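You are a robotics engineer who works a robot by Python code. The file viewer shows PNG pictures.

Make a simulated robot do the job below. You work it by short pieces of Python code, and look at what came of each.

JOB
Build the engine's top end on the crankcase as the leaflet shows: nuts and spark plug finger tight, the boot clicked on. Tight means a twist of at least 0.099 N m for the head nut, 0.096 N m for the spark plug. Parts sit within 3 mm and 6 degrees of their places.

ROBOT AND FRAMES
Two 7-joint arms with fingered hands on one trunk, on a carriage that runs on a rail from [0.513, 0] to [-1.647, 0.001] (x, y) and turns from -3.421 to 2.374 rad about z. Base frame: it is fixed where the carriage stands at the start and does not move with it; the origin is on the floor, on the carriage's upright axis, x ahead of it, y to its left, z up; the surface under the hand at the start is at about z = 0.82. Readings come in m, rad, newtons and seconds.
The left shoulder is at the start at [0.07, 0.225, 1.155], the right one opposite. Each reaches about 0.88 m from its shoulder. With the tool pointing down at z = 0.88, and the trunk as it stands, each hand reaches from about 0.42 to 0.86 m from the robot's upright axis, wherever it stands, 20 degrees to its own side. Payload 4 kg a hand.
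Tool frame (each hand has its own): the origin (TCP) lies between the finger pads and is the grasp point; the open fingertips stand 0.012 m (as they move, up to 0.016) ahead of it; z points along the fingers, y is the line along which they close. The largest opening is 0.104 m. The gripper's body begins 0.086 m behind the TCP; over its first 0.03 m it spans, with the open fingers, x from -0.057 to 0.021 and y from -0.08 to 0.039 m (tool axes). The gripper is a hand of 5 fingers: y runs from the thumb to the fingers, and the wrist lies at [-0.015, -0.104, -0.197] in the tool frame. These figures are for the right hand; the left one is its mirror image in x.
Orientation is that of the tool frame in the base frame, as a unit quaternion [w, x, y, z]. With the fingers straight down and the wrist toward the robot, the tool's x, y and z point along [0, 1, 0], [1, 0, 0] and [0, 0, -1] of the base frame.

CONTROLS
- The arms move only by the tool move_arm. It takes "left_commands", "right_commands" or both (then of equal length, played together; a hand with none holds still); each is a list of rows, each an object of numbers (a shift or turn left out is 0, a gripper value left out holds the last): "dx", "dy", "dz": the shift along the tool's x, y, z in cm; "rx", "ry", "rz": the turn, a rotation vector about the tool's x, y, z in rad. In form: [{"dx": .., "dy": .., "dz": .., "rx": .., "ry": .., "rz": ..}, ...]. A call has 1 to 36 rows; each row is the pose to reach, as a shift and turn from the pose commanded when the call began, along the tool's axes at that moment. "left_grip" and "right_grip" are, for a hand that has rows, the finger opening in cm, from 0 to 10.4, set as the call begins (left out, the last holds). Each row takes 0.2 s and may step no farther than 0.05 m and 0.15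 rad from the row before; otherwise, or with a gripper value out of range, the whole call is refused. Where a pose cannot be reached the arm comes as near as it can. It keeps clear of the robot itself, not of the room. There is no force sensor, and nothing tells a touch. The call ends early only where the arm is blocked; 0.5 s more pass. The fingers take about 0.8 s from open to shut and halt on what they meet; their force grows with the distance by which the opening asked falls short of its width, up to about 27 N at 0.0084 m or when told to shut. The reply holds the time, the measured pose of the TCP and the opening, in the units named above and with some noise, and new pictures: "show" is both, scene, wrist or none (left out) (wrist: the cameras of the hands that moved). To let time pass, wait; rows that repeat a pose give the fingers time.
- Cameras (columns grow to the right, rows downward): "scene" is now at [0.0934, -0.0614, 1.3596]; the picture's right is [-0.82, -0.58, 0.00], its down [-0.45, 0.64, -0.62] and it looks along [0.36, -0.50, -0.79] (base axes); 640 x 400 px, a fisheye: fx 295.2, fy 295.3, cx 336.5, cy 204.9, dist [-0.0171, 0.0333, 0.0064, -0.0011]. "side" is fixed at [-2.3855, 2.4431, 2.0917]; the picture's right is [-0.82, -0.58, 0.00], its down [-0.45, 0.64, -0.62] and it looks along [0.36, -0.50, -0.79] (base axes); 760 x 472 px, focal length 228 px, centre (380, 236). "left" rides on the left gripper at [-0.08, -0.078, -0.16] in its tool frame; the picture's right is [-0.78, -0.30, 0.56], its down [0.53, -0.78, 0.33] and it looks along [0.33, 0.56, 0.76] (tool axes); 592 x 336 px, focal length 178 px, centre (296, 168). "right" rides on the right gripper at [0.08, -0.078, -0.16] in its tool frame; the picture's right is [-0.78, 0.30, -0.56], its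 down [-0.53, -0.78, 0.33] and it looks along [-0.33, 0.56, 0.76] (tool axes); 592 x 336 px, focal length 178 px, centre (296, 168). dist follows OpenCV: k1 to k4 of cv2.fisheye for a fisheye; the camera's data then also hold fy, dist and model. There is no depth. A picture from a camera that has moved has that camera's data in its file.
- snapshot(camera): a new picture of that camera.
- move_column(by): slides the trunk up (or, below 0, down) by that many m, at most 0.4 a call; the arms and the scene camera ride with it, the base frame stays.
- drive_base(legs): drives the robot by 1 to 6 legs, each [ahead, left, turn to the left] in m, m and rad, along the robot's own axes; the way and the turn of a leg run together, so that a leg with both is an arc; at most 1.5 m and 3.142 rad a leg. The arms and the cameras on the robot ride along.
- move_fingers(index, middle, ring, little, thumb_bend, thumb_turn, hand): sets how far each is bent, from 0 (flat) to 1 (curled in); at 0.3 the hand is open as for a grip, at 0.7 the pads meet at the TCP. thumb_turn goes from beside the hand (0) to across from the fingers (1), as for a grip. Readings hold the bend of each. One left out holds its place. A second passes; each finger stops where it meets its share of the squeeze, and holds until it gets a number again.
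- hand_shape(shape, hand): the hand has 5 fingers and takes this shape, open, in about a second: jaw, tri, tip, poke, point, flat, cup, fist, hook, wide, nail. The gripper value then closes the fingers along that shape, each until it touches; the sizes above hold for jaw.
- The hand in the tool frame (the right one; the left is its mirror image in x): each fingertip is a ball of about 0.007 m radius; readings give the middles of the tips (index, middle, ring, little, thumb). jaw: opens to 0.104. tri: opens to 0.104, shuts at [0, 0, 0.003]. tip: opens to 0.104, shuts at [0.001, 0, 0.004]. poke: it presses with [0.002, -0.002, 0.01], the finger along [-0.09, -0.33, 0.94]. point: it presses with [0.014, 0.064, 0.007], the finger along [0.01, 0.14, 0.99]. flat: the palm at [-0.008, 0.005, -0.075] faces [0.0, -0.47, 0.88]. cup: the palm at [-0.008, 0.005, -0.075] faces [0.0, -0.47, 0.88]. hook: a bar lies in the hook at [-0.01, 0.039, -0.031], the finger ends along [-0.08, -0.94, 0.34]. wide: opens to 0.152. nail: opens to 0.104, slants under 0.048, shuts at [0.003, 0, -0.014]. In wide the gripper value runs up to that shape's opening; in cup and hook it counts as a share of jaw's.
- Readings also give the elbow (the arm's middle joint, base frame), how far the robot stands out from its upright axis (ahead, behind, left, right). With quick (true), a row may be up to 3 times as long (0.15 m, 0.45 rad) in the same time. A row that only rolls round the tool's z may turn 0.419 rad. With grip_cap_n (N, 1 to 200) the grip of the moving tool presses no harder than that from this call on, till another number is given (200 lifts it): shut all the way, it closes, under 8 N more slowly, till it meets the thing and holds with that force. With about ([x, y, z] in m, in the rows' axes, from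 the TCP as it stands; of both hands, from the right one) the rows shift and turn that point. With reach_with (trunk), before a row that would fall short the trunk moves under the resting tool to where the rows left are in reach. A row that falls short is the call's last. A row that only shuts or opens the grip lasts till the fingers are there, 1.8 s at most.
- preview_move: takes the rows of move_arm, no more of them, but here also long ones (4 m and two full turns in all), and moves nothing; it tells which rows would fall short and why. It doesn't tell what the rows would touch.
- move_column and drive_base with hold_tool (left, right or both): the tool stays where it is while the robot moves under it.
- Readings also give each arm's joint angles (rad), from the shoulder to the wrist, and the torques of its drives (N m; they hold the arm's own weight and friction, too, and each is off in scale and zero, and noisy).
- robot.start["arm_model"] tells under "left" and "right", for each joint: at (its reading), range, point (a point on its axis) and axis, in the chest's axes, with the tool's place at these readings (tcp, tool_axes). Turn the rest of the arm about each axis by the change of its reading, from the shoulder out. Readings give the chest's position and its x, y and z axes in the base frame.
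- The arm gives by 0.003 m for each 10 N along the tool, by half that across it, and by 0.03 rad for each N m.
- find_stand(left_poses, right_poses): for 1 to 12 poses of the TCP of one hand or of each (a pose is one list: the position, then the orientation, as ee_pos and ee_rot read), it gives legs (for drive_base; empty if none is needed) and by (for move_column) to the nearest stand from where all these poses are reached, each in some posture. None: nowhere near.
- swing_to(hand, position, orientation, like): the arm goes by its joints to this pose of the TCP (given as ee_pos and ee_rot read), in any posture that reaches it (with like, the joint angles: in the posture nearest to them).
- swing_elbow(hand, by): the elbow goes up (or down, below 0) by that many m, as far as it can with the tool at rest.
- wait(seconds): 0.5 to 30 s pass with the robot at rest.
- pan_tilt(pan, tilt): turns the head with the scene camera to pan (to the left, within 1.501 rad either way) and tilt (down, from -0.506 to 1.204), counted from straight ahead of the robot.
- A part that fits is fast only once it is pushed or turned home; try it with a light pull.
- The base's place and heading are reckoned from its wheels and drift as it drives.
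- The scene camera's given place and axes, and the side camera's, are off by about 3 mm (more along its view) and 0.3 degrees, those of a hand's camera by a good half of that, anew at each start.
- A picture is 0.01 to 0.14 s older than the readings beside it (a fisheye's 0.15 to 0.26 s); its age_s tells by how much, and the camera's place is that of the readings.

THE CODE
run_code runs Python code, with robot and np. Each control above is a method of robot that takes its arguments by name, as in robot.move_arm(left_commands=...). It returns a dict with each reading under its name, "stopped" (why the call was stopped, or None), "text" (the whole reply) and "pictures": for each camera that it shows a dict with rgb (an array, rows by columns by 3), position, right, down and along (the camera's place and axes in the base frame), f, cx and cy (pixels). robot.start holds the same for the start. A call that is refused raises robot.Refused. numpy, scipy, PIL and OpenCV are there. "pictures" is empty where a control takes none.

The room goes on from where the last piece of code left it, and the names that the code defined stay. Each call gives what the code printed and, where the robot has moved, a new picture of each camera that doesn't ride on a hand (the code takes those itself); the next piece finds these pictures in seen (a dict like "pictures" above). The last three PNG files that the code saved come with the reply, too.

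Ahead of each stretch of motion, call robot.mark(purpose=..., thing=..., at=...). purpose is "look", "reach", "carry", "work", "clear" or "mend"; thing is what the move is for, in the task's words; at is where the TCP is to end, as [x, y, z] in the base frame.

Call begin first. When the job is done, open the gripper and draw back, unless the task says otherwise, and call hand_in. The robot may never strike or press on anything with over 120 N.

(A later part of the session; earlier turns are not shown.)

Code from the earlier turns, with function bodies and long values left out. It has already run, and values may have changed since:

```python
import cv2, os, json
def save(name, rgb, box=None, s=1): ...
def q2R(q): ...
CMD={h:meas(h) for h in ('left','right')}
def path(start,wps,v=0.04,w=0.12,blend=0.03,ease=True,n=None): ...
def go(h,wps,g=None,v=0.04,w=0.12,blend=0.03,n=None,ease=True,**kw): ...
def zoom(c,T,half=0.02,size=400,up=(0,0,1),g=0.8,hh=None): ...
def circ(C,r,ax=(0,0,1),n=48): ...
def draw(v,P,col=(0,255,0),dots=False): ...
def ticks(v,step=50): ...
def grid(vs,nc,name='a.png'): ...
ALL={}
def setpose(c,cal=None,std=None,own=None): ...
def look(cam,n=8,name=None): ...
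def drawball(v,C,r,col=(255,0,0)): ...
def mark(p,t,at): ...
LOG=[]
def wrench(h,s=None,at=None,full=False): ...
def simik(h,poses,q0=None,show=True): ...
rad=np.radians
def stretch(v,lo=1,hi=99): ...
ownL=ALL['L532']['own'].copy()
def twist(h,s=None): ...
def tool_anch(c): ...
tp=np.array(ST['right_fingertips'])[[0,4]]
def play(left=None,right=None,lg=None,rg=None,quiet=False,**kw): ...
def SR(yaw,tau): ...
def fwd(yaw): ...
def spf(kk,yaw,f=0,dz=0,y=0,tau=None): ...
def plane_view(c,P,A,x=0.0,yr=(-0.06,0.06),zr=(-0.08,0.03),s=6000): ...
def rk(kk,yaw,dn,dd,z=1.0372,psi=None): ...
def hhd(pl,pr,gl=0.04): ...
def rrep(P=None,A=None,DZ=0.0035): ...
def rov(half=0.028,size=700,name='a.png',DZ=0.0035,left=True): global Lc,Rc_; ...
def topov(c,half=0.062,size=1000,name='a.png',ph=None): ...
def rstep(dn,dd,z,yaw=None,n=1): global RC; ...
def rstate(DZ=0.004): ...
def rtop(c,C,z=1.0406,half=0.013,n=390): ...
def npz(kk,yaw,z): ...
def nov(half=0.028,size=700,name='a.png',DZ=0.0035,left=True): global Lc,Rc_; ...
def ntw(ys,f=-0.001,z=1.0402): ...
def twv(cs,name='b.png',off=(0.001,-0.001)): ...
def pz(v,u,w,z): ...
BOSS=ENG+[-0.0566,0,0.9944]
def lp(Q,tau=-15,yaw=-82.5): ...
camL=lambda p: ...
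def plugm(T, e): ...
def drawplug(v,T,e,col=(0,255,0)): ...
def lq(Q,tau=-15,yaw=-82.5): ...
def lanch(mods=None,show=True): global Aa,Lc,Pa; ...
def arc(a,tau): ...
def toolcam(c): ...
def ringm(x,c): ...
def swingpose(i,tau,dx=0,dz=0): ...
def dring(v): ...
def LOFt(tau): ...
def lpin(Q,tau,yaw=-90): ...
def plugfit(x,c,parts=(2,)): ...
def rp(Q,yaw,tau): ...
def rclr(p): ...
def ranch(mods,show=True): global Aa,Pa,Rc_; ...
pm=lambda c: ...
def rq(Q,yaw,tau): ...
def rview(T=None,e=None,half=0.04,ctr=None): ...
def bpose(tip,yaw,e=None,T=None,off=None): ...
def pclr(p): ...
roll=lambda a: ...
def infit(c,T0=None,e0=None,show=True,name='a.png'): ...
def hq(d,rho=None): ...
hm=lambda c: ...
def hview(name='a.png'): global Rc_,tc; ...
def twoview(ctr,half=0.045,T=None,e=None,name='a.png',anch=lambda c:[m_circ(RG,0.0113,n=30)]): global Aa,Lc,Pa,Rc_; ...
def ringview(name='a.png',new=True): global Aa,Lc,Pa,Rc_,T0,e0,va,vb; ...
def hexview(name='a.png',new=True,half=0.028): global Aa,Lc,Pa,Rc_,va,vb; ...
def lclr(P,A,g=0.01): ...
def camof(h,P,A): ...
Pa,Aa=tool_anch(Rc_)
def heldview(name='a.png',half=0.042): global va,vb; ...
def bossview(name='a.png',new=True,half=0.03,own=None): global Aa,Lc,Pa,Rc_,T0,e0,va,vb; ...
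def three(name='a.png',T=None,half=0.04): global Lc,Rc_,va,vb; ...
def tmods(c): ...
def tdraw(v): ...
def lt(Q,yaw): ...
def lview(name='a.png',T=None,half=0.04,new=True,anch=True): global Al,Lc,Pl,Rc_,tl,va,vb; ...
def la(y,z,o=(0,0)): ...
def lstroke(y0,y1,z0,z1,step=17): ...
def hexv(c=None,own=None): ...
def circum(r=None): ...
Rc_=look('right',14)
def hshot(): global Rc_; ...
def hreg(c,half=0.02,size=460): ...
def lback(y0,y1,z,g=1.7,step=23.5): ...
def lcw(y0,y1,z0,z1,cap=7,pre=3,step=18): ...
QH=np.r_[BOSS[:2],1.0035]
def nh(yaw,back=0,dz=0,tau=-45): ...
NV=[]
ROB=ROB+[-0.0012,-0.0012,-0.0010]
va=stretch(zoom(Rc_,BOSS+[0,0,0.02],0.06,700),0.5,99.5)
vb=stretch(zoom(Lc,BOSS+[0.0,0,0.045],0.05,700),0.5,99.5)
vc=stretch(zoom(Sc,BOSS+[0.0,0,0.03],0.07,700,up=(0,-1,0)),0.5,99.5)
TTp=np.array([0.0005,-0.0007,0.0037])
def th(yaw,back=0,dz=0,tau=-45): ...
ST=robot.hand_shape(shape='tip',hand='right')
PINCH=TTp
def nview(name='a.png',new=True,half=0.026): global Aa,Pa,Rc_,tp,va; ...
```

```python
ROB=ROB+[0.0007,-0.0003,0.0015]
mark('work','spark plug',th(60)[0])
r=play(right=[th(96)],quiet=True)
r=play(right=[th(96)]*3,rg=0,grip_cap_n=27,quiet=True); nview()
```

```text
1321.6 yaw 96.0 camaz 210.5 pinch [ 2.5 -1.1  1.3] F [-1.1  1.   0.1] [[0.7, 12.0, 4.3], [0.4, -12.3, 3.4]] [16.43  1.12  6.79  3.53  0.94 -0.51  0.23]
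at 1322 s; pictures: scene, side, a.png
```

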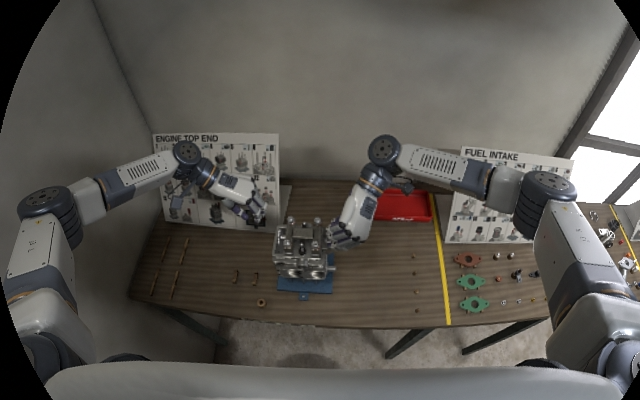

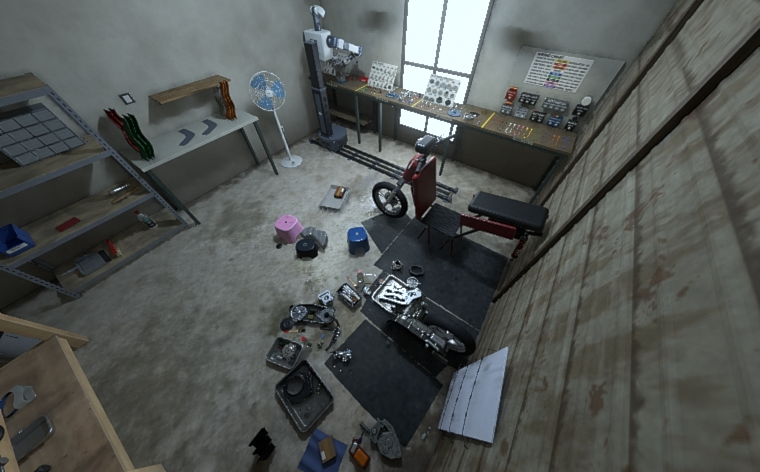

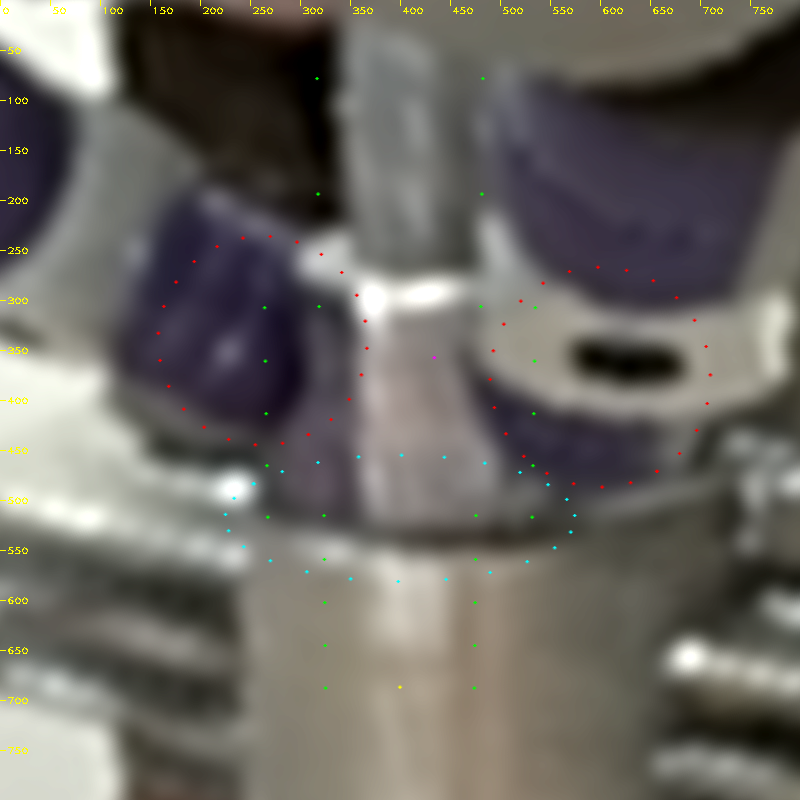

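```python
VS=[]
def tws(ys,fn=th):
    for y in ys:
        y0=np.degrees(np.arctan2(CMD['right'][1][1,1],CMD['right'][1][0,1])); n=max(1,int(np.ceil(abs(y-y0)/6.5)))
        r=play(right=[fn(y0+(y-y0)*(i+1)/n) for i in range(n)],quiet=True); nview(None); VS.append(dict(va,rgb=cv2.resize(va['rgb'],(600,600),interpolation=cv2.INTER_AREA)))
        t=np.array(r['right_fingertips'])[[0,4]]*1000
        if r['stopped'] or np.linalg.norm(wrench('right',at=PINCH))>14 or t[0,1]-t[1,1]<19: print('stop'); break
tws([84,72,60]); grid(VS[-3:],3,'a.png')
```

```text
1322.5 yaw 84.2 camaz 198.3 pinch [ 2.8 -0.   1.1] F [0.7 1.  1.8] [[1.1, 12.1, 3.8], [-0.3, -13.4, 2.1]] [15.45  0.99  8.29  4.21  1.47 -0.13  0.11]
1323.4 yaw 72.5 camaz 186.7 pinch [ 2.4 -0.9  1.5] F [-0.3 -0.9  3.2] [[1.2, 11.3, 3.4], [-0.5, -12.9, 2.0]] [15.84  2.15  9.25  4.19  1.15  0.38  0.08]
1324.3 yaw 60.4 camaz 174.4 pinch [ 3.4 -1.   0.3] F [-0.9 -2.2  3.1] [[1.2, 11.3, 3.4], [-0.5, -12.9, 2.0]] [16.15  2.91  8.93  4.    0.68  0.92  0.07]
at 1324 s; pictures: scene, side, a.png
```

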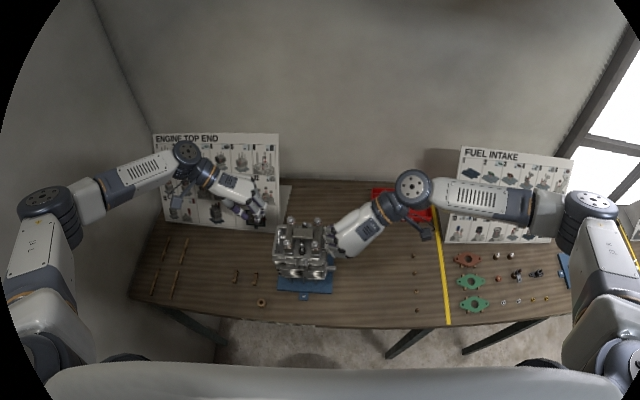

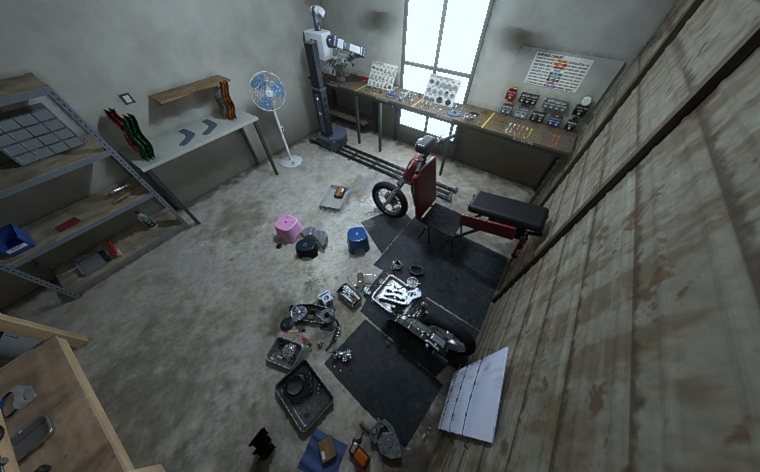

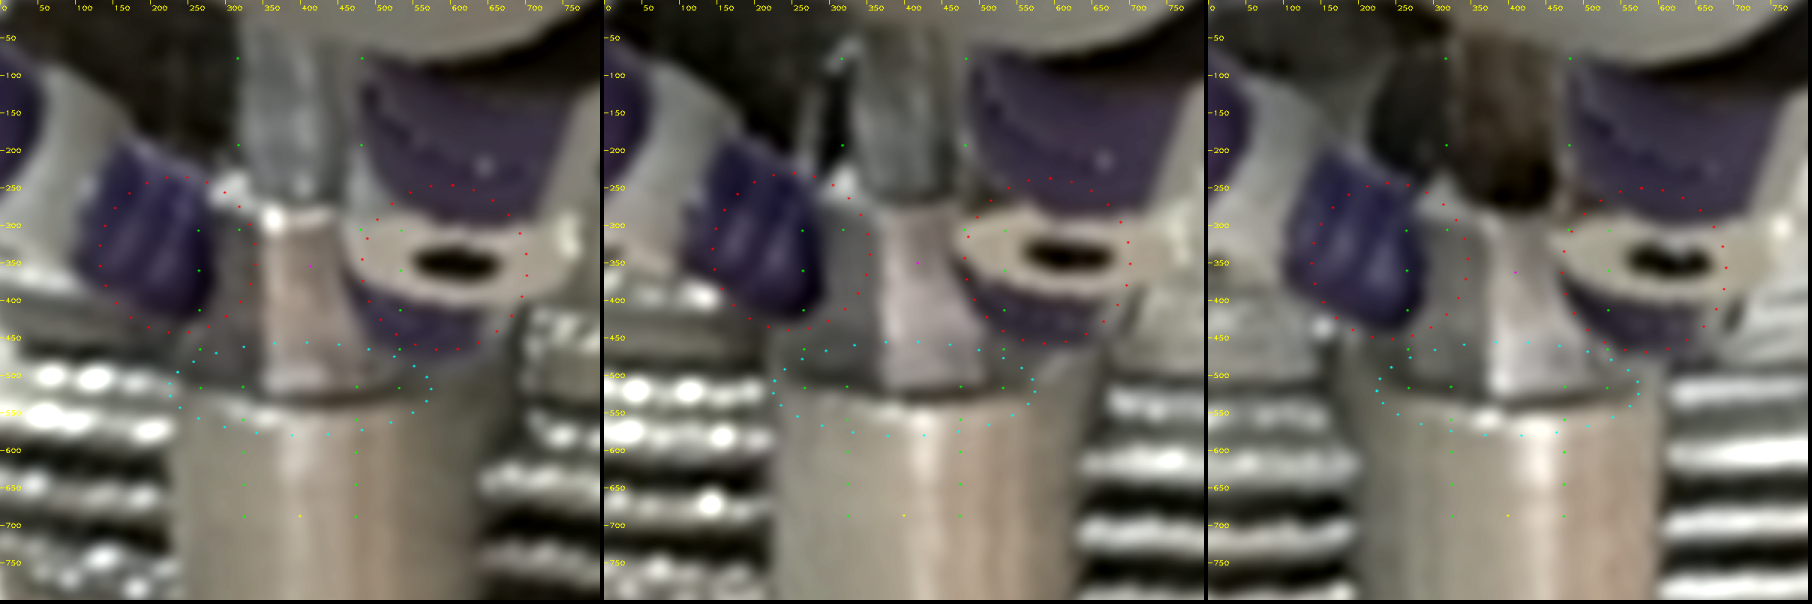

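```python
tws([55])
pr=[th(55),th(58,0.001)]+[th(y,0.0015) for y in np.linspace(65,109,7)]+[th(114,0.001),th(116,0.0005)]
o=simik('right',pr,show=False); print(o[-1].round(2))
r=play(right=pr,rg=2.1); nview(None); VS.append(dict(va,rgb=cv2.resize(va['rgb'],(600,600),interpolation=cv2.INTER_AREA))); grid(VS[-2:],2,'a.png')
```

```text
1325.1 yaw 55.5 camaz 169.4 pinch [ 3.3 -1.1  1.2] F [-1.6 -3.3  3.9] [[1.6, 11.2, 3.0], [-0.5, -12.9, 2.0]] [16.63  3.27  9.54  3.59  0.44  1.32  0.14]
[ 1.22  0.23 -1.66  1.02  2.24 -1.69 -3.08  0.   -0.39  1.26]
t 1328.5 stopped: None
  right [ 0.296 -0.45   1.008] err [1.2 0.6 0.4] [-0.   0.3  0.2] gap 0.0219 F [-0.2  0.  -0.2] q [1.12, 0.22, -1.45, 1.03, 2.06, -1.78, -3.01]
1328.5 yaw 116.1 camaz 229.7 pinch [0.4 1.8 2.4] F [-0.2  0.  -0.2] [[0.3, 17.2, 3.4], [-0.6, -19.3, 3.1]] [17.56  0.51  5.76  3.94  0.97 -0.33  0.23]
at 1328 s; pictures: scene, side, a.png
```

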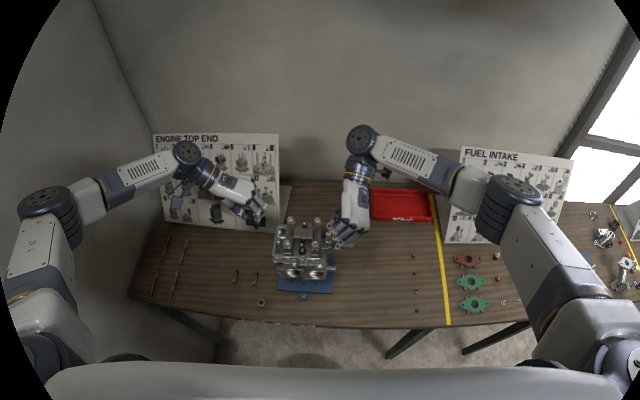

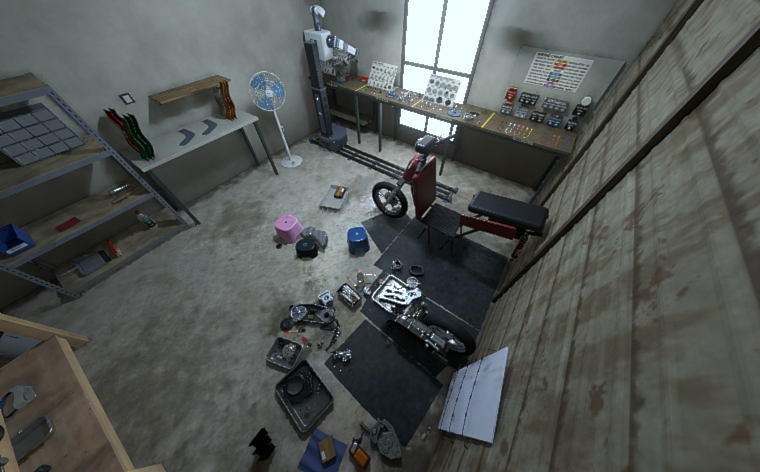

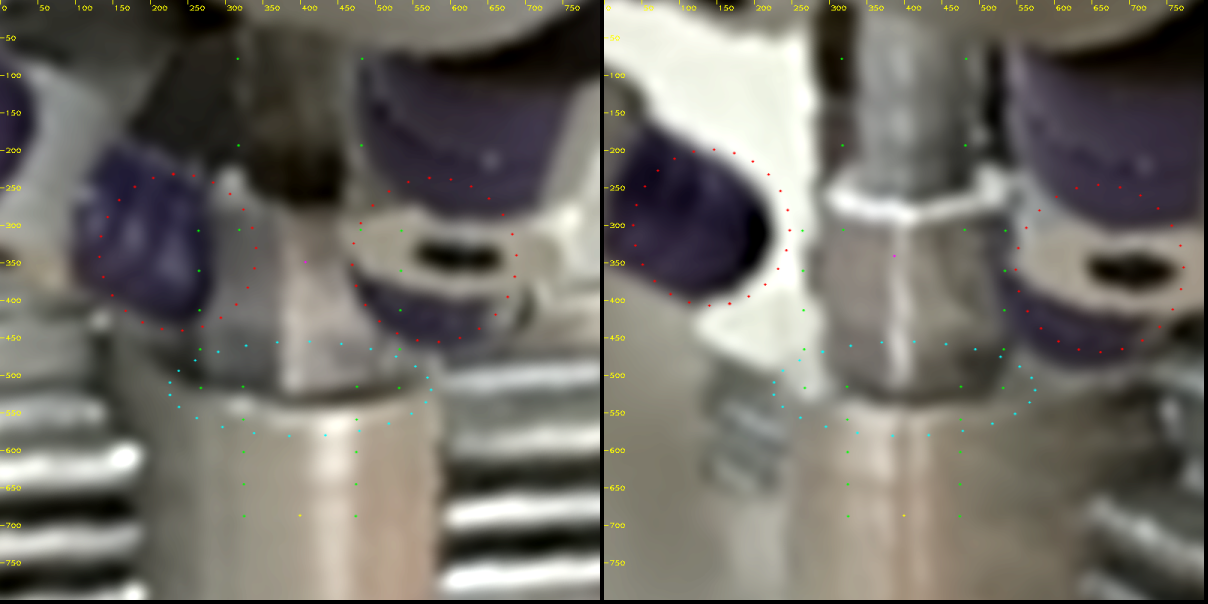

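```python
def th2(y):
    P,A=th(y); return P+np.array([0.0013,-0.0016,-0.0005])*np.clip((y-100)/16,0,1),A
r=play(right=[th2(116)],quiet=True)
r=play(right=[th2(116)]*3,rg=0,grip_cap_n=27,quiet=True); nview(None); VS.append(dict(va,rgb=cv2.resize(va['rgb'],(600,600),interpolation=cv2.INTER_AREA)))
tws([106,96],th2); grid(VS[-3:],3,'a.png')
```

```text
1330.7 yaw 115.9 camaz 230.2 pinch [ 1.  -0.6  1.8] F [ 1.   1.7 -0.4] [[1.2, 12.0, 4.3], [0.1, -12.7, 3.8]] [16.92 -1.35  5.85  3.89  1.09 -0.46  0.11]
1331.7 yaw 106.2 camaz 219.7 pinch [-2.8 -0.6  0.3] F [6.6 1.4 2.2] [[2.3, 8.5, 3.2], [-2.0, -8.6, 1.2]] [17.11 -3.05  8.01  6.13  2.28  0.58 -0.13]
stop
at 1332 s; pictures: scene, side, a.png
```

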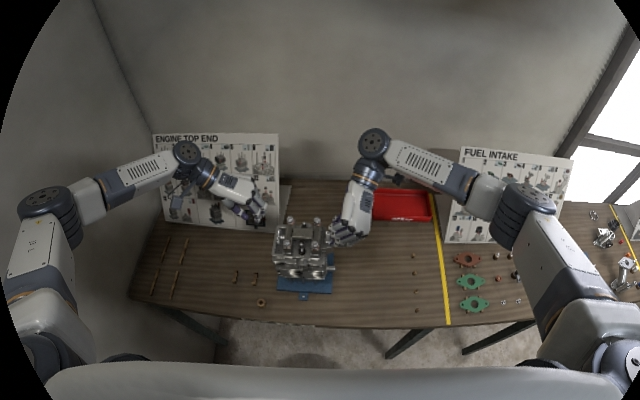

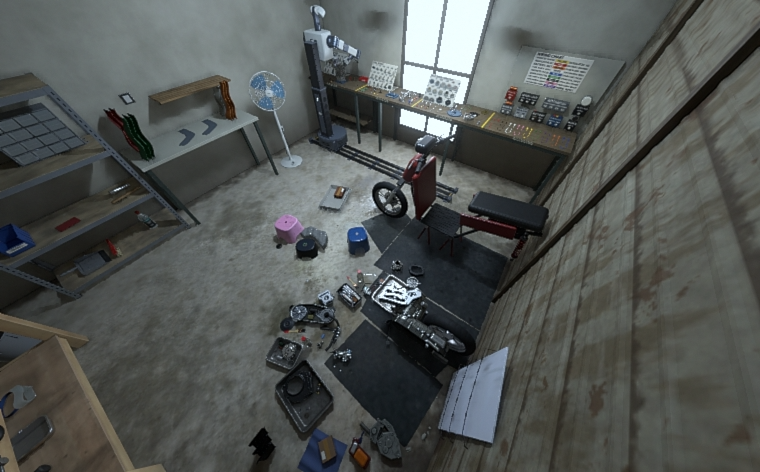

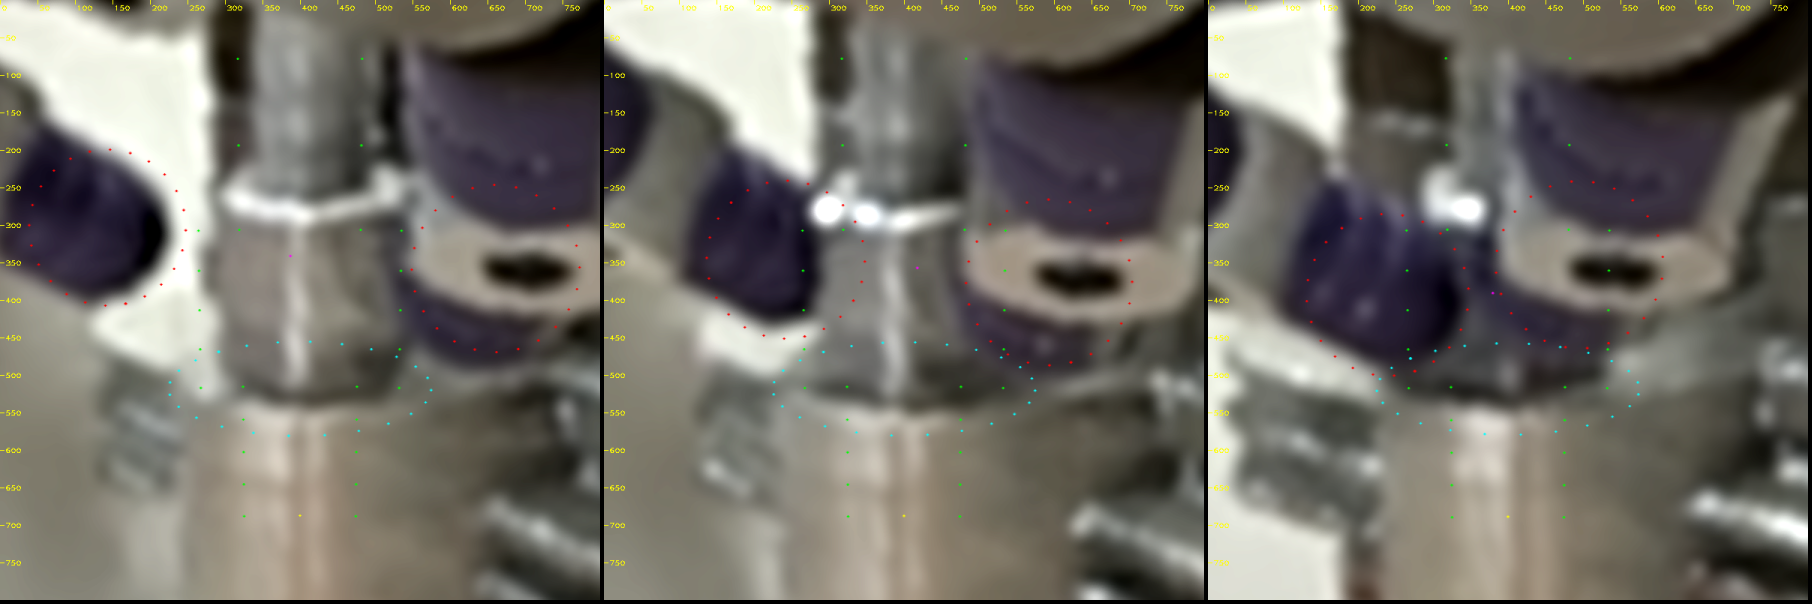

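```python
def th2(y):
    P,A=th(y); f=np.array([np.sin(rad(y)),-np.cos(rad(y)),0]); w=np.clip((y-96)/20,0,1)
    return P+np.array([0.0013,-0.0016,-0.0005])*w+f*(0.0008+0.0014*w),A
r=play(right=[th(106,0.001),th(110,0.001),th2(115),th2(117)],rg=2.1,quiet=True); nview()
```

```text
1333.0 yaw 116.9 camaz 231.3 pinch [3.7 1.9 0.9] F [ 0.2 -0.1 -0.7] [[0.6, 17.9, 3.9], [0.5, -19.0, 3.2]] [17.39 -0.51  5.83  4.02  0.79 -0.29  0.22]
at 1333 s; pictures: scene, side, a.png
```

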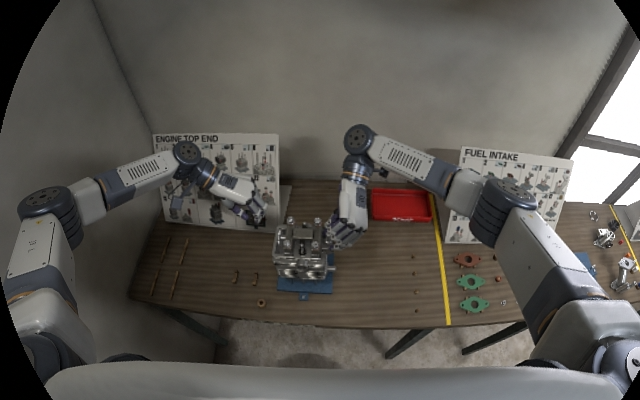

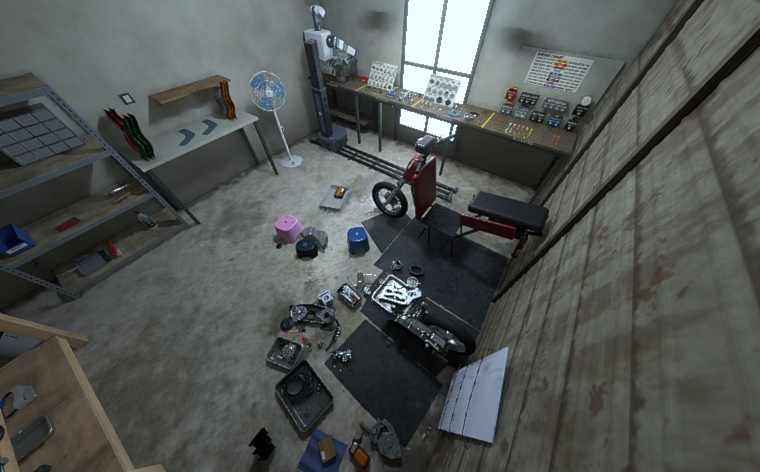

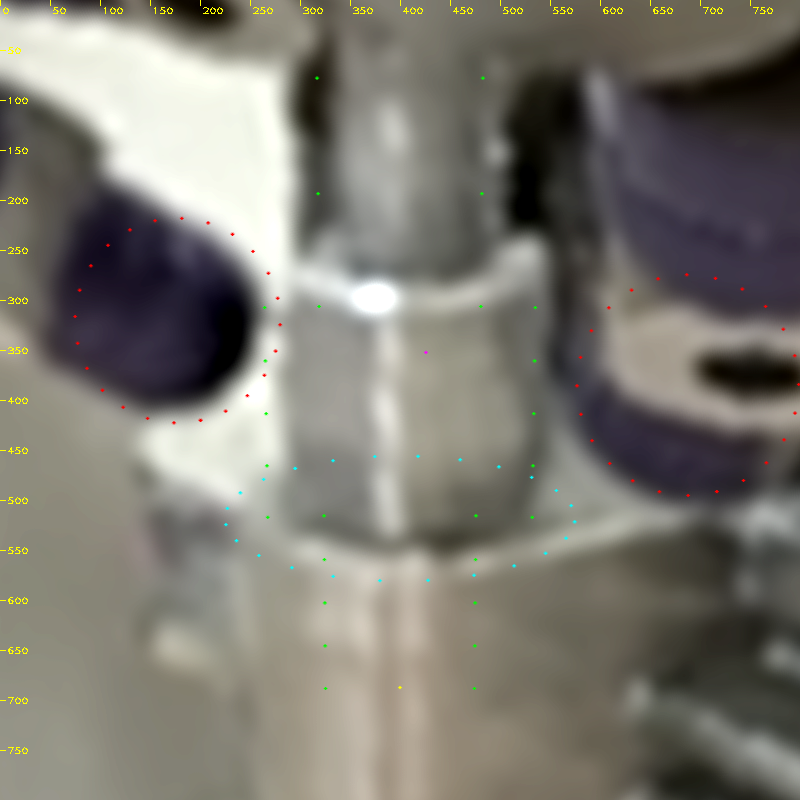

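```python
r=play(right=[th2(117)]*3,rg=0,grip_cap_n=27,quiet=True); nview(None); VS.append(dict(va,rgb=cv2.resize(va['rgb'],(600,600),interpolation=cv2.INTER_AREA)))
tws([111,104],th2); grid(VS[-3:],3,'a.png')
```

```text
1334.5 yaw 117.2 camaz 231.5 pinch [3.9 2.4 0.4] F [ 0.1 -0.2 -0.5] [[1.4, 11.2, 3.9], [0.5, -12.1, 2.4]] [17.3  -0.45  5.94  3.76  0.82 -0.31  0.22]
1335.2 yaw 111.3 camaz 226.0 pinch [4.7 1.4 0.5] F [ 1.6 -3.2  1.7] [[1.4, 11.2, 3.9], [-1.5, -14.0, 2.8]] [18.42  0.32  7.91  4.12  1.23  0.42  0.16]
1336.0 yaw 104.5 camaz 218.8 pinch [ 2.9  1.3 -0.7] F [ 1.4 -3.3  3.3] [[1.4, 11.2, 3.9], [-1.8, -15.0, 3.1]] [18.7   0.15  8.78  4.29  1.47  0.47  0.13]
at 1336 s; pictures: scene, side, a.png
```

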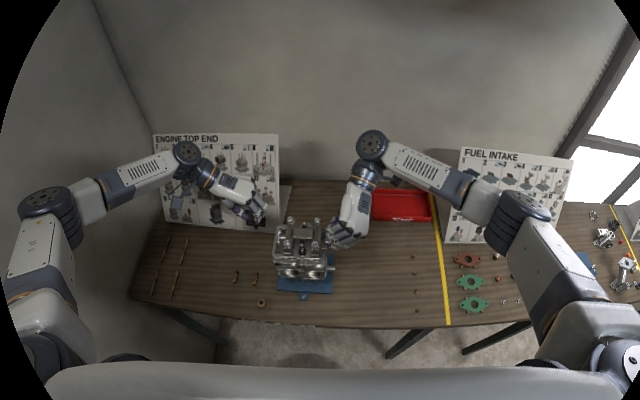

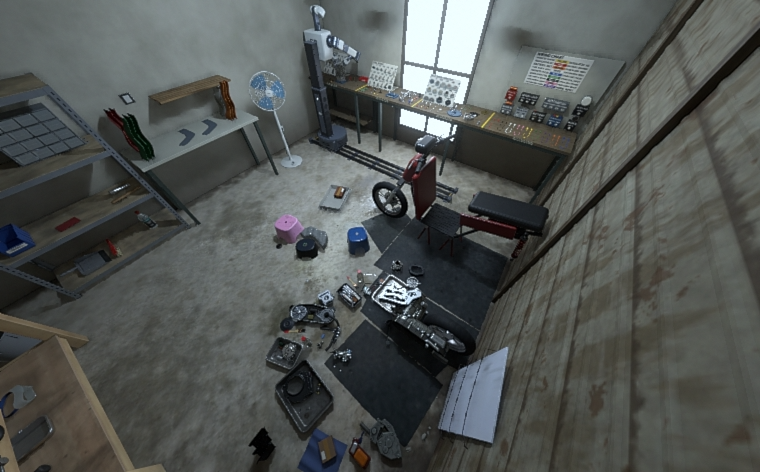

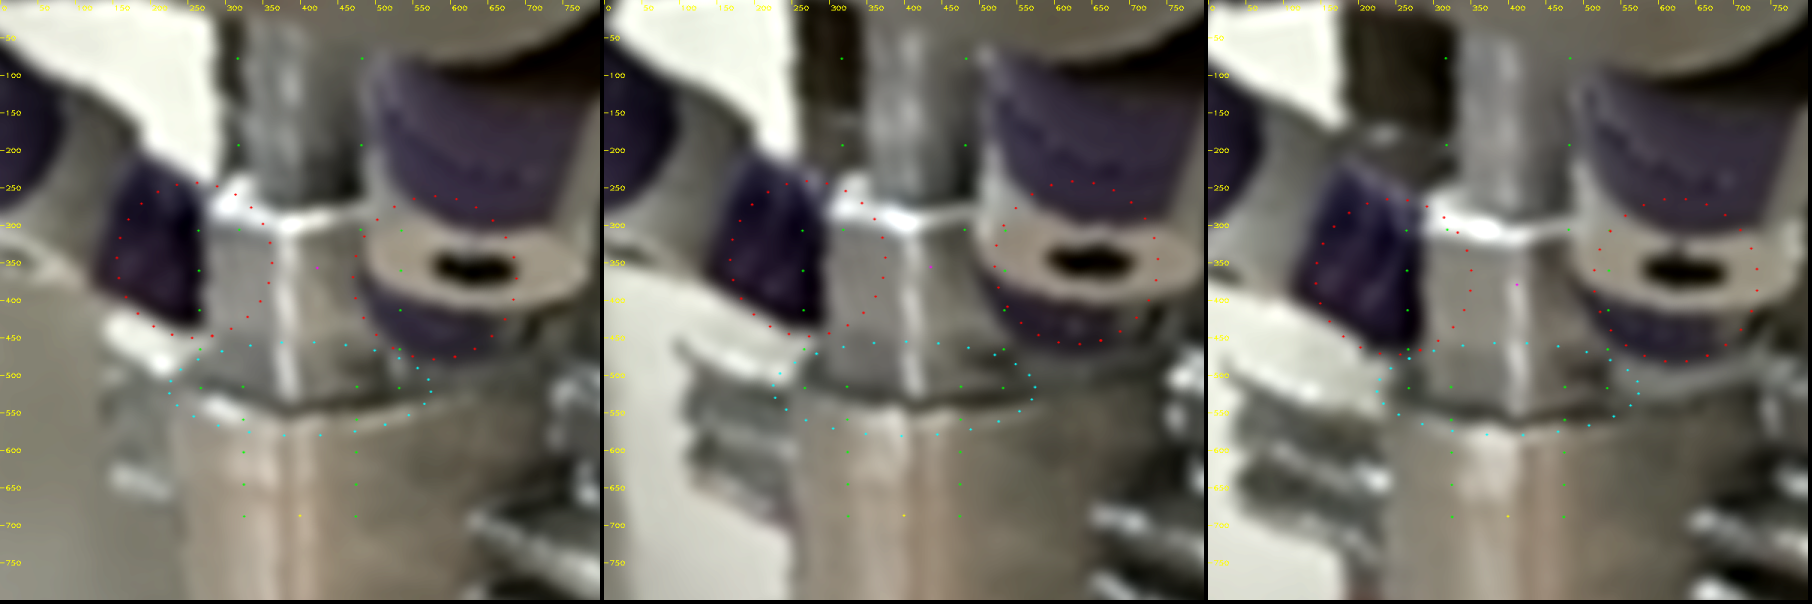

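```python
rows={}
S_=list(LOG)+[p['st'] for p in ALL.values() if 'st' in p]
for s in S_:
    if s['t']<660 or s['t']>1125 or s.get('right_shape') not in('tip','nail'): continue
    A=q2R(s['right_ee_rot']); t=np.array(s['right_fingertips'])[[0,4]]*1000
    if A[2,2]>-0.97 or not 18<t[0,1]-t[1,1]<26.5 or s['right_ee_pos'][2]<1.02 or s['right_ee_pos'][2]>1.05: continue
    w=twist('right',s); rows[s['t']]=(s['t'],s['right_shape']=='nail',t[0,0],t[1,0],t[0,1]-t[1,1],w[0],w[1],w[2],w[3],s['right_joint torques'][6])
R_=np.array(sorted(rows.values())); np.set_printoptions(linewidth=160)
for nl in (0,1):
    X=R_[R_[:,1]==nl]; print('nail' if nl else 'tip',len(X))
    if nl: print(X[:,[0,2,3,4,5,6,7,8]].round(2))
    else:
        for lo,hi in ((-9,-2.5),(-2.5,-1.5),(-1.5,-0.7),(-0.7,0),(0,0.7),(0.7,5)):
            Y=X[(X[:,3]>=lo)&(X[:,3]<hi)]
            if len(Y): print(lo,hi,len(Y),'idx x',Y[:,2].mean().round(1),'thumb x',Y[:,3].mean().round(1),'Fx',Y[:,5].mean().round(1),'twist',Y[:,8].mean().round(3),Y[:,8].std().round(3))
    for nm,j in (('index',2),('thumb',3)):
        M=np.c_[np.ones(len(X)),X[:,5],X[:,8]]; b=np.linalg.lstsq(M,X[:,j],rcond=None)[0]; print(nm,'x = %.2f + %.3f Fx + %.1f T'%tuple(b),'res',(X[:,j]-M@b).std().round(2))
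```

```text
tip 9
-9 -2.5 1 idx x 0.6 thumb x -2.8 Fx 3.2 twist -0.019 0.0
-1.5 -0.7 1 idx x 1.3 thumb x -1.2 Fx 2.9 twist 0.059 0.0
-0.7 0 1 idx x 1.4 thumb x -0.2 Fx 2.1 twist -0.054 0.0
0 0.7 3 idx x 1.0 thumb x 0.3 Fx 0.3 twist -0.055 0.009
0.7 5 3 idx x 1.0 thumb x 1.0 Fx -1.3 twist -0.067 0.05
index x = 1.09 + -0.005 Fx + 1.2 T res 0.25
thumb x = 0.45 + -0.678 Fx + 2.3 T res 0.49
nail 18
[[1084.1     4.      1.9    22.2     1.41   -1.64    1.09   -0.05]
 [1085.2     2.4     1.6    24.1    -2.34   -0.92    1.13    0.16]
 [1086.5     2.4    -0.2    24.5     3.08   -0.01    2.4     0.13]
 [1086.9     2.9     0.8    22.6     2.47    0.66    2.85    0.07]
 [1088.      2.9     0.8    22.6     1.13   -2.06    3.06    0.16]
 [1089.3     3.8     0.     23.6    -0.97   -1.63    3.24    0.25]
 [1097.4     3.6     3.     23.9     0.41    0.39    3.44   -0.01]
 [1099.2     3.6     1.4    23.6    -2.32   -1.78    5.3     0.14]
 [1100.9     4.2    -0.7    23.3    -3.3    -2.28    7.71    0.21]
 [1107.      3.7     3.1    22.9     0.41   -0.39    3.38   -0.03]
 [1108.9     3.7     1.9    22.7    -0.43    1.5     5.85    0.02]
 [1110.1     3.8     1.7    23.7    -0.43   -1.29    2.79    0.13]
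 [1111.4     3.8     0.3    24.2    -1.16   -0.33    7.41    0.23]
 [1116.6     3.2     1.7    23.3     0.82    0.78    2.37   -0.05]
 [1118.4     4.4     0.8    23.      3.38   -1.95    1.82    0.02]
 [1119.7     4.2     0.8    23.2     1.74   -4.      2.11    0.09]
 [1121.1     4.2     0.2    23.7     1.48   -1.88    2.6     0.22]
 [1122.4     3.     -1.8    25.1     2.2    -3.34    1.96    0.13]]
index x = 3.61 + -0.041 Fx + -0.5 T res 0.59
thumb x = 2.14 + -0.280 Fx + -10.6 T res 0.75
at 1336 s; pictures: none, as the robot has not moved
```

```python
TI_=np.array([0.0005,0.0175,0.0037]); ICOR=np.array([0.0018,-0.0005,0.0003])
def uv_(a): return np.array([np.cos(rad(a)),np.sin(rad(a)),0])
def ih(yaw,nrm,s,gap,ex=(0,0,0)):
    A=SR(yaw,-45); return QH+uv_(nrm)*(0.0145+gap)+uv_(nrm-90)*s-A@TI_+ROB+ICOR+ex,A
P,A=CMD['right']; bk=-uv_(14)
pr=[(P,A),(P+bk*0.004,A)]+path((P+bk*0.004,A),[(P+bk*0.019,A),ih(108,187.7,0.003,0.005),ih(108,187.7,0.003,0.0015)],v=0.007,blend=0.004)
mark('work','spark plug',pr[-1][0]); r=play(right=pr,rg=2.1,quiet=True)
PINCH=TI_; nview()
```

```text
1338.5 yaw 107.7 camaz 223.8 pinch [-12.9   0.2   1.2] F [-0.2 -0.6 -0.2] [[0.6, 18.6, 3.7], [0.6, -18.9, 3.3]] [17.67  0.3   6.12  4.22  0.81 -0.24  0.23]
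at 1339 s; pictures: scene, side, a.png
```

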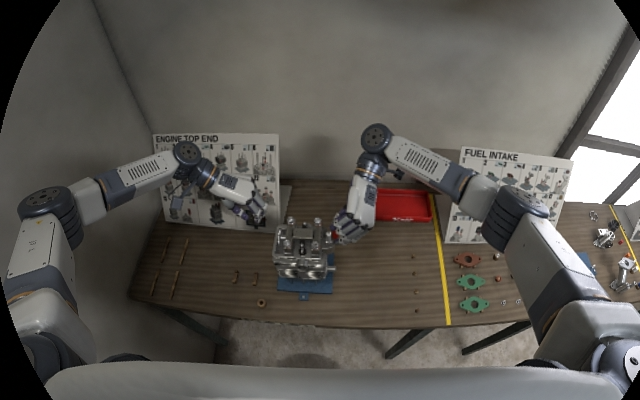

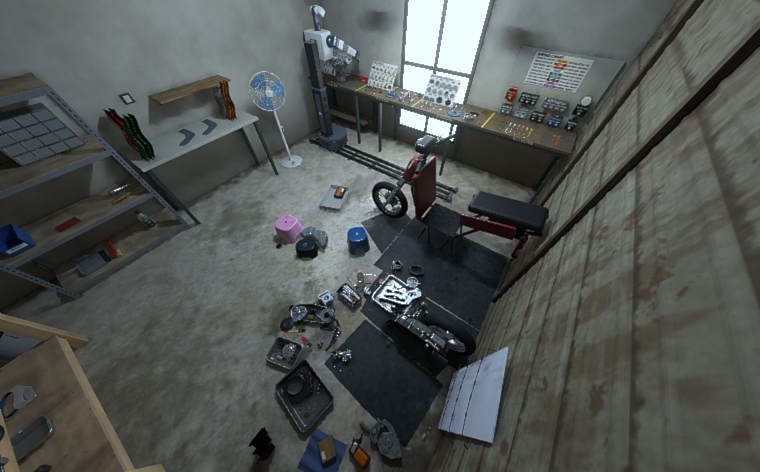

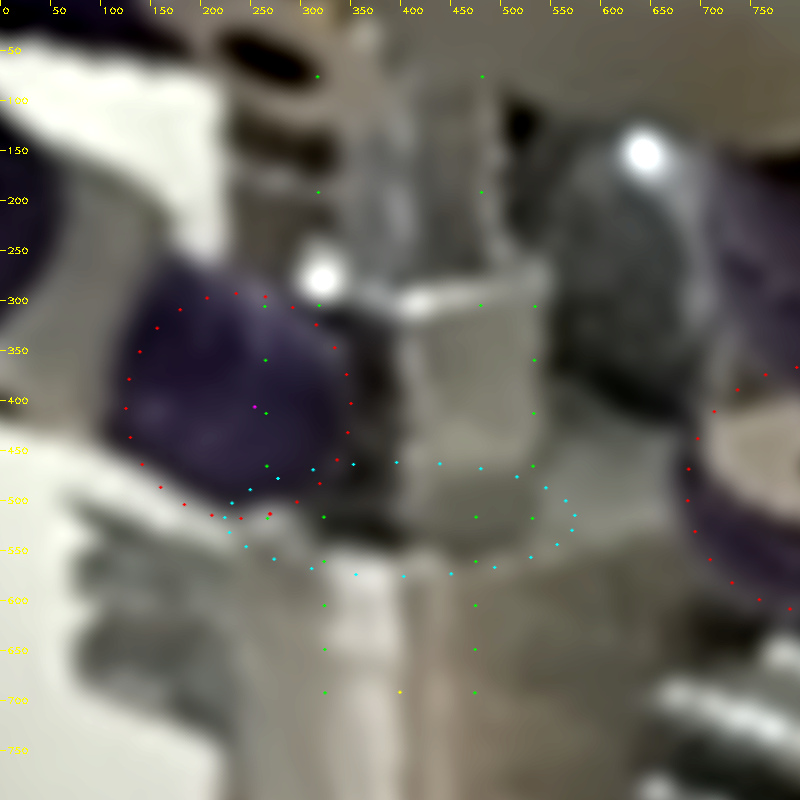

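```python
def push(d,az,dz=0):
    P,A=CMD['right']; n=max(1,int(np.ceil(abs(d)/0.003))); e=uv_(az)*d+[0,0,dz]
    r=play(right=[(P+e*(i+1)/n,A) for i in range(n)],quiet=True); nview(None); VS.append(dict(va,rgb=cv2.resize(va['rgb'],(600,600),interpolation=cv2.INTER_AREA)))
    F=wrench('right',at=PINCH); print('   |F| %.1f az %.0f'%(np.hypot(*F[:2]),np.degrees(np.arctan2(F[1],F[0]))),r['stopped']); return r
PP0=CMD['right']
r=push(0.007,18)
if not r['stopped']: r=push(0.005,18)
grid(VS[-2:],2,'a.png')
```

```text
1339.6 yaw 108.5 camaz 224.7 pinch [-11.8   0.9   1.8] F [ 9.5  1.8 -0.3] [[1.1, 16.2, 4.0], [0.6, -18.9, 3.3]] [16.82 -4.92  6.88  6.13  2.28  1.1  -0.15]
   |F| 9.6 az 11 None
1340.4 yaw 108.5 camaz 224.6 pinch [-11.7   1.8   2. ] F [16.   3.8 -0.3] [[1.1, 16.2, 4.0], [0.6, -18.9, 3.3]] [16.   -9.28  7.82  7.36  3.27  1.95 -0.22]
   |F| 16.5 az 13 None
at 1340 s; pictures: scene, side, a.png
```

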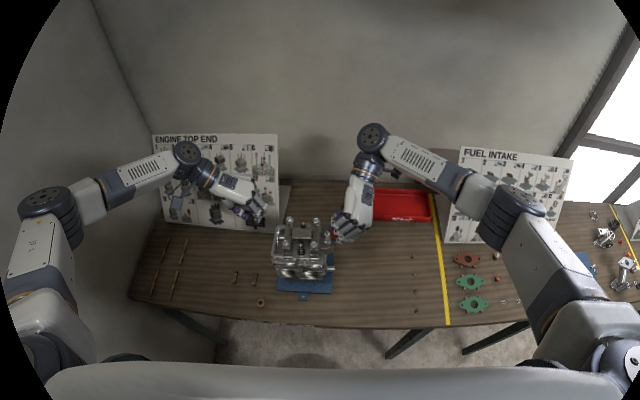

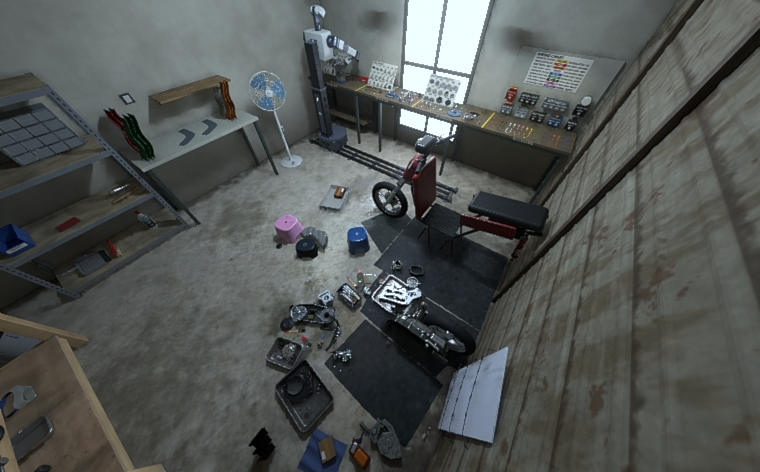

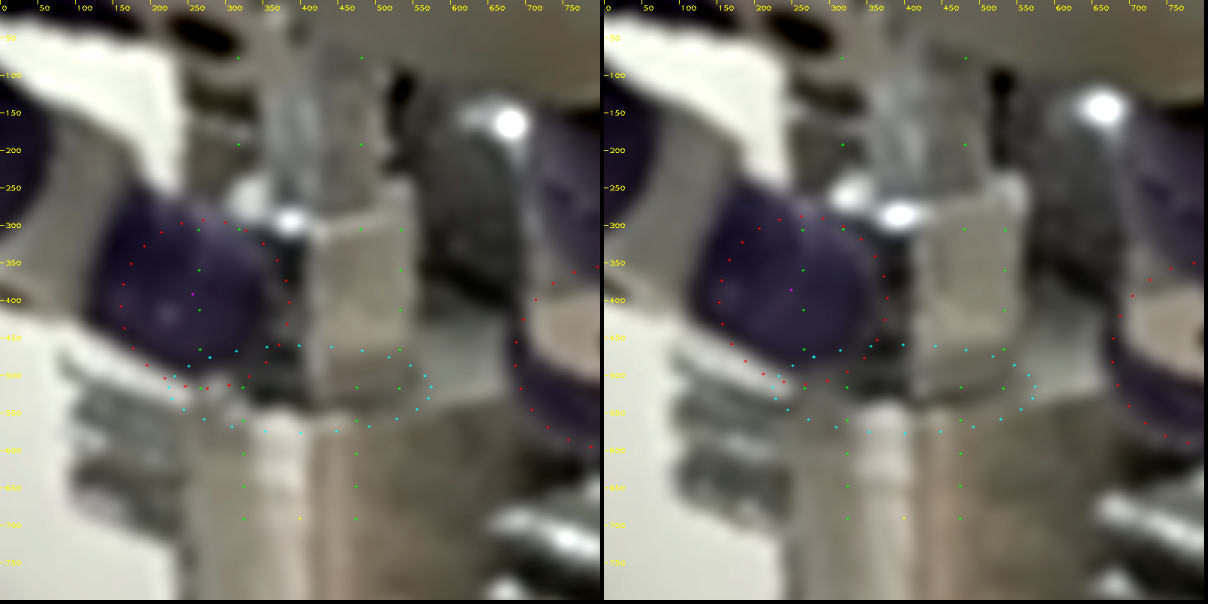

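```python
r=push(0.0035,8)
if not r['stopped']: r=push(0.0035,6)
grid(VS[-2:],2,'a.png')
```

```text
1341.0 yaw 108.7 camaz 224.4 pinch [-12.7   2.7   0.8] F [20.7  5.1 -1.2] [[0.1, 16.5, 3.6], [0.6, -18.9, 3.3]] [ 15.41 -11.87   7.79   8.28   3.82   2.63  -0.42]
   |F| 21.3 az 14 None
1341.7 yaw 108.7 camaz 225.1 pinch [-11.2   1.1   2.5] F [25.8  6.8 -1.6] [[1.4, 16.7, 4.4], [0.6, -18.9, 3.3]] [ 15.   -14.84   8.26   9.18   4.58   3.29  -0.55]
   |F| 26.6 az 15 None
at 1342 s; pictures: scene, side, a.png
```

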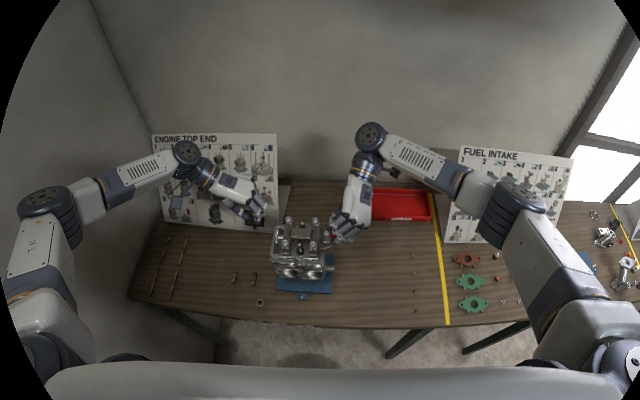

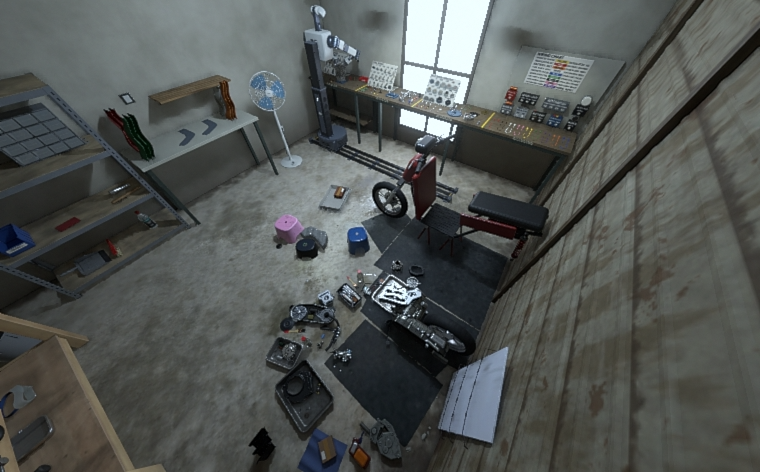

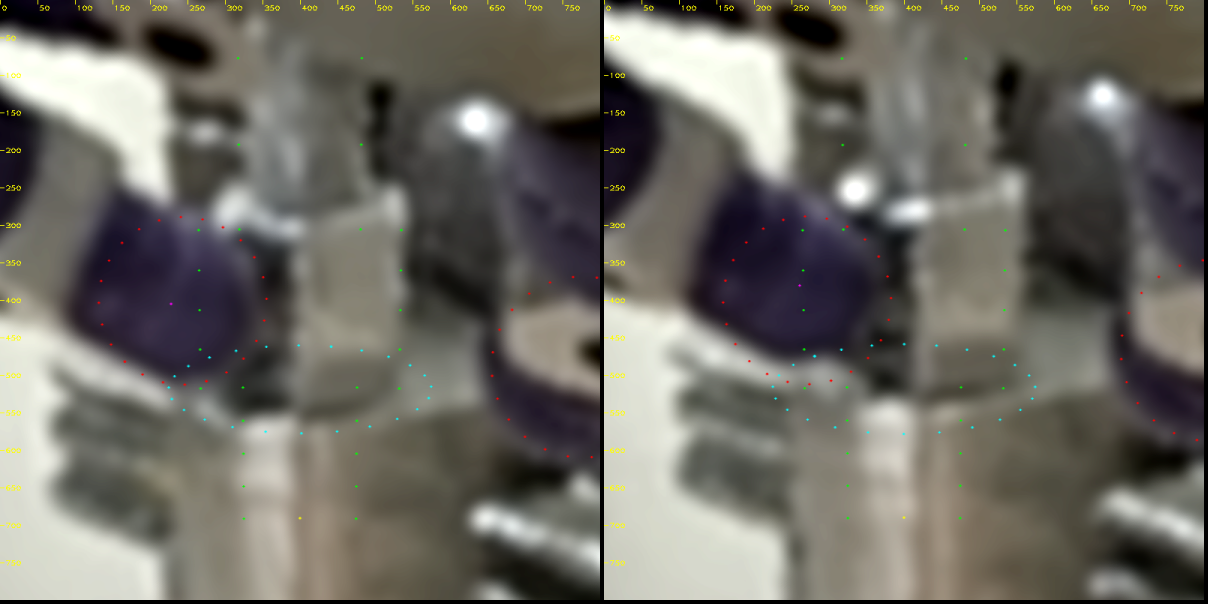

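```python
s0=NV[-5]['st']; print([round(c['st']['t'],1) for c in NV[-6:]])
W0=wrench('right',s0,at=TI_,full=True)
for c in NV[-4:]:
    w=wrench('right',c['st'],at=TI_,full=True)-W0; F,M=w[:3],w[3:]; print(w.round(2),'line offset mm',(np.cross(F,M)/(F@F)*1000).round(1))
def regv(c,ref,half=0.022,size=620):
    T=BOSS+[0,0,0.008]; g=lambda c_:cv2.cvtColor(zoom(c_,BOSS+[0,0,-0.022],0.03,400)['rgb'],cv2.COLOR_RGB2GRAY).astype(np.float32)
    a,b=g(ref),g(c); m=np.ones((400,400),np.uint8); m[:75]=0
    W=np.eye(2,3,dtype=np.float32); _,W=cv2.findTransformECC(a,b,W,cv2.MOTION_TRANSLATION,(3,100,1e-5),m,5)
    v0=zoom(c,T,half,size); sh=W[:,2]*0.06/400
    v=stretch(zoom(c,T+v0['right']*sh[0]+v0['down']*sh[1],half,size,g=0.55),0.5,97); ticks(v,50); return v
Lc=look('left',14); Lc['own']=ownL.copy(); setpose(Lc); vb=stretch(zoom(Lc,BOSS+[0.0,0,0.045],0.05,620),0.5,99.5); ticks(vb,50)
vw=stretch(zoom(NV[-1],BOSS+[0,0,0.015],0.055,620),0.5,99.5)
grid([regv(c,NV[-5]) for c in NV[-5:] if c is not NV[-4]]+[vb,vw],3,'a.png')
```

```text
[1336.0, 1338.5, 1339.6, 1340.4, 1341.0, 1341.7]
[ 9.13  2.   -0.63  0.08 -0.2   0.06] line offset mm [ -0.   -7.  -22.6]
[17.46  1.41 -1.35  0.62  0.09  0.51] line offset mm [  2.7 -31.7   2. ]
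[22.12  2.53 -2.35  0.6   0.06  0.62] line offset mm [  3.4 -30.2  -0.5]
[27.74  3.23 -2.97  0.77  0.14  0.81] line offset mm [  3.9 -31.4   1.9]
at 1342 s; pictures: a.png
```

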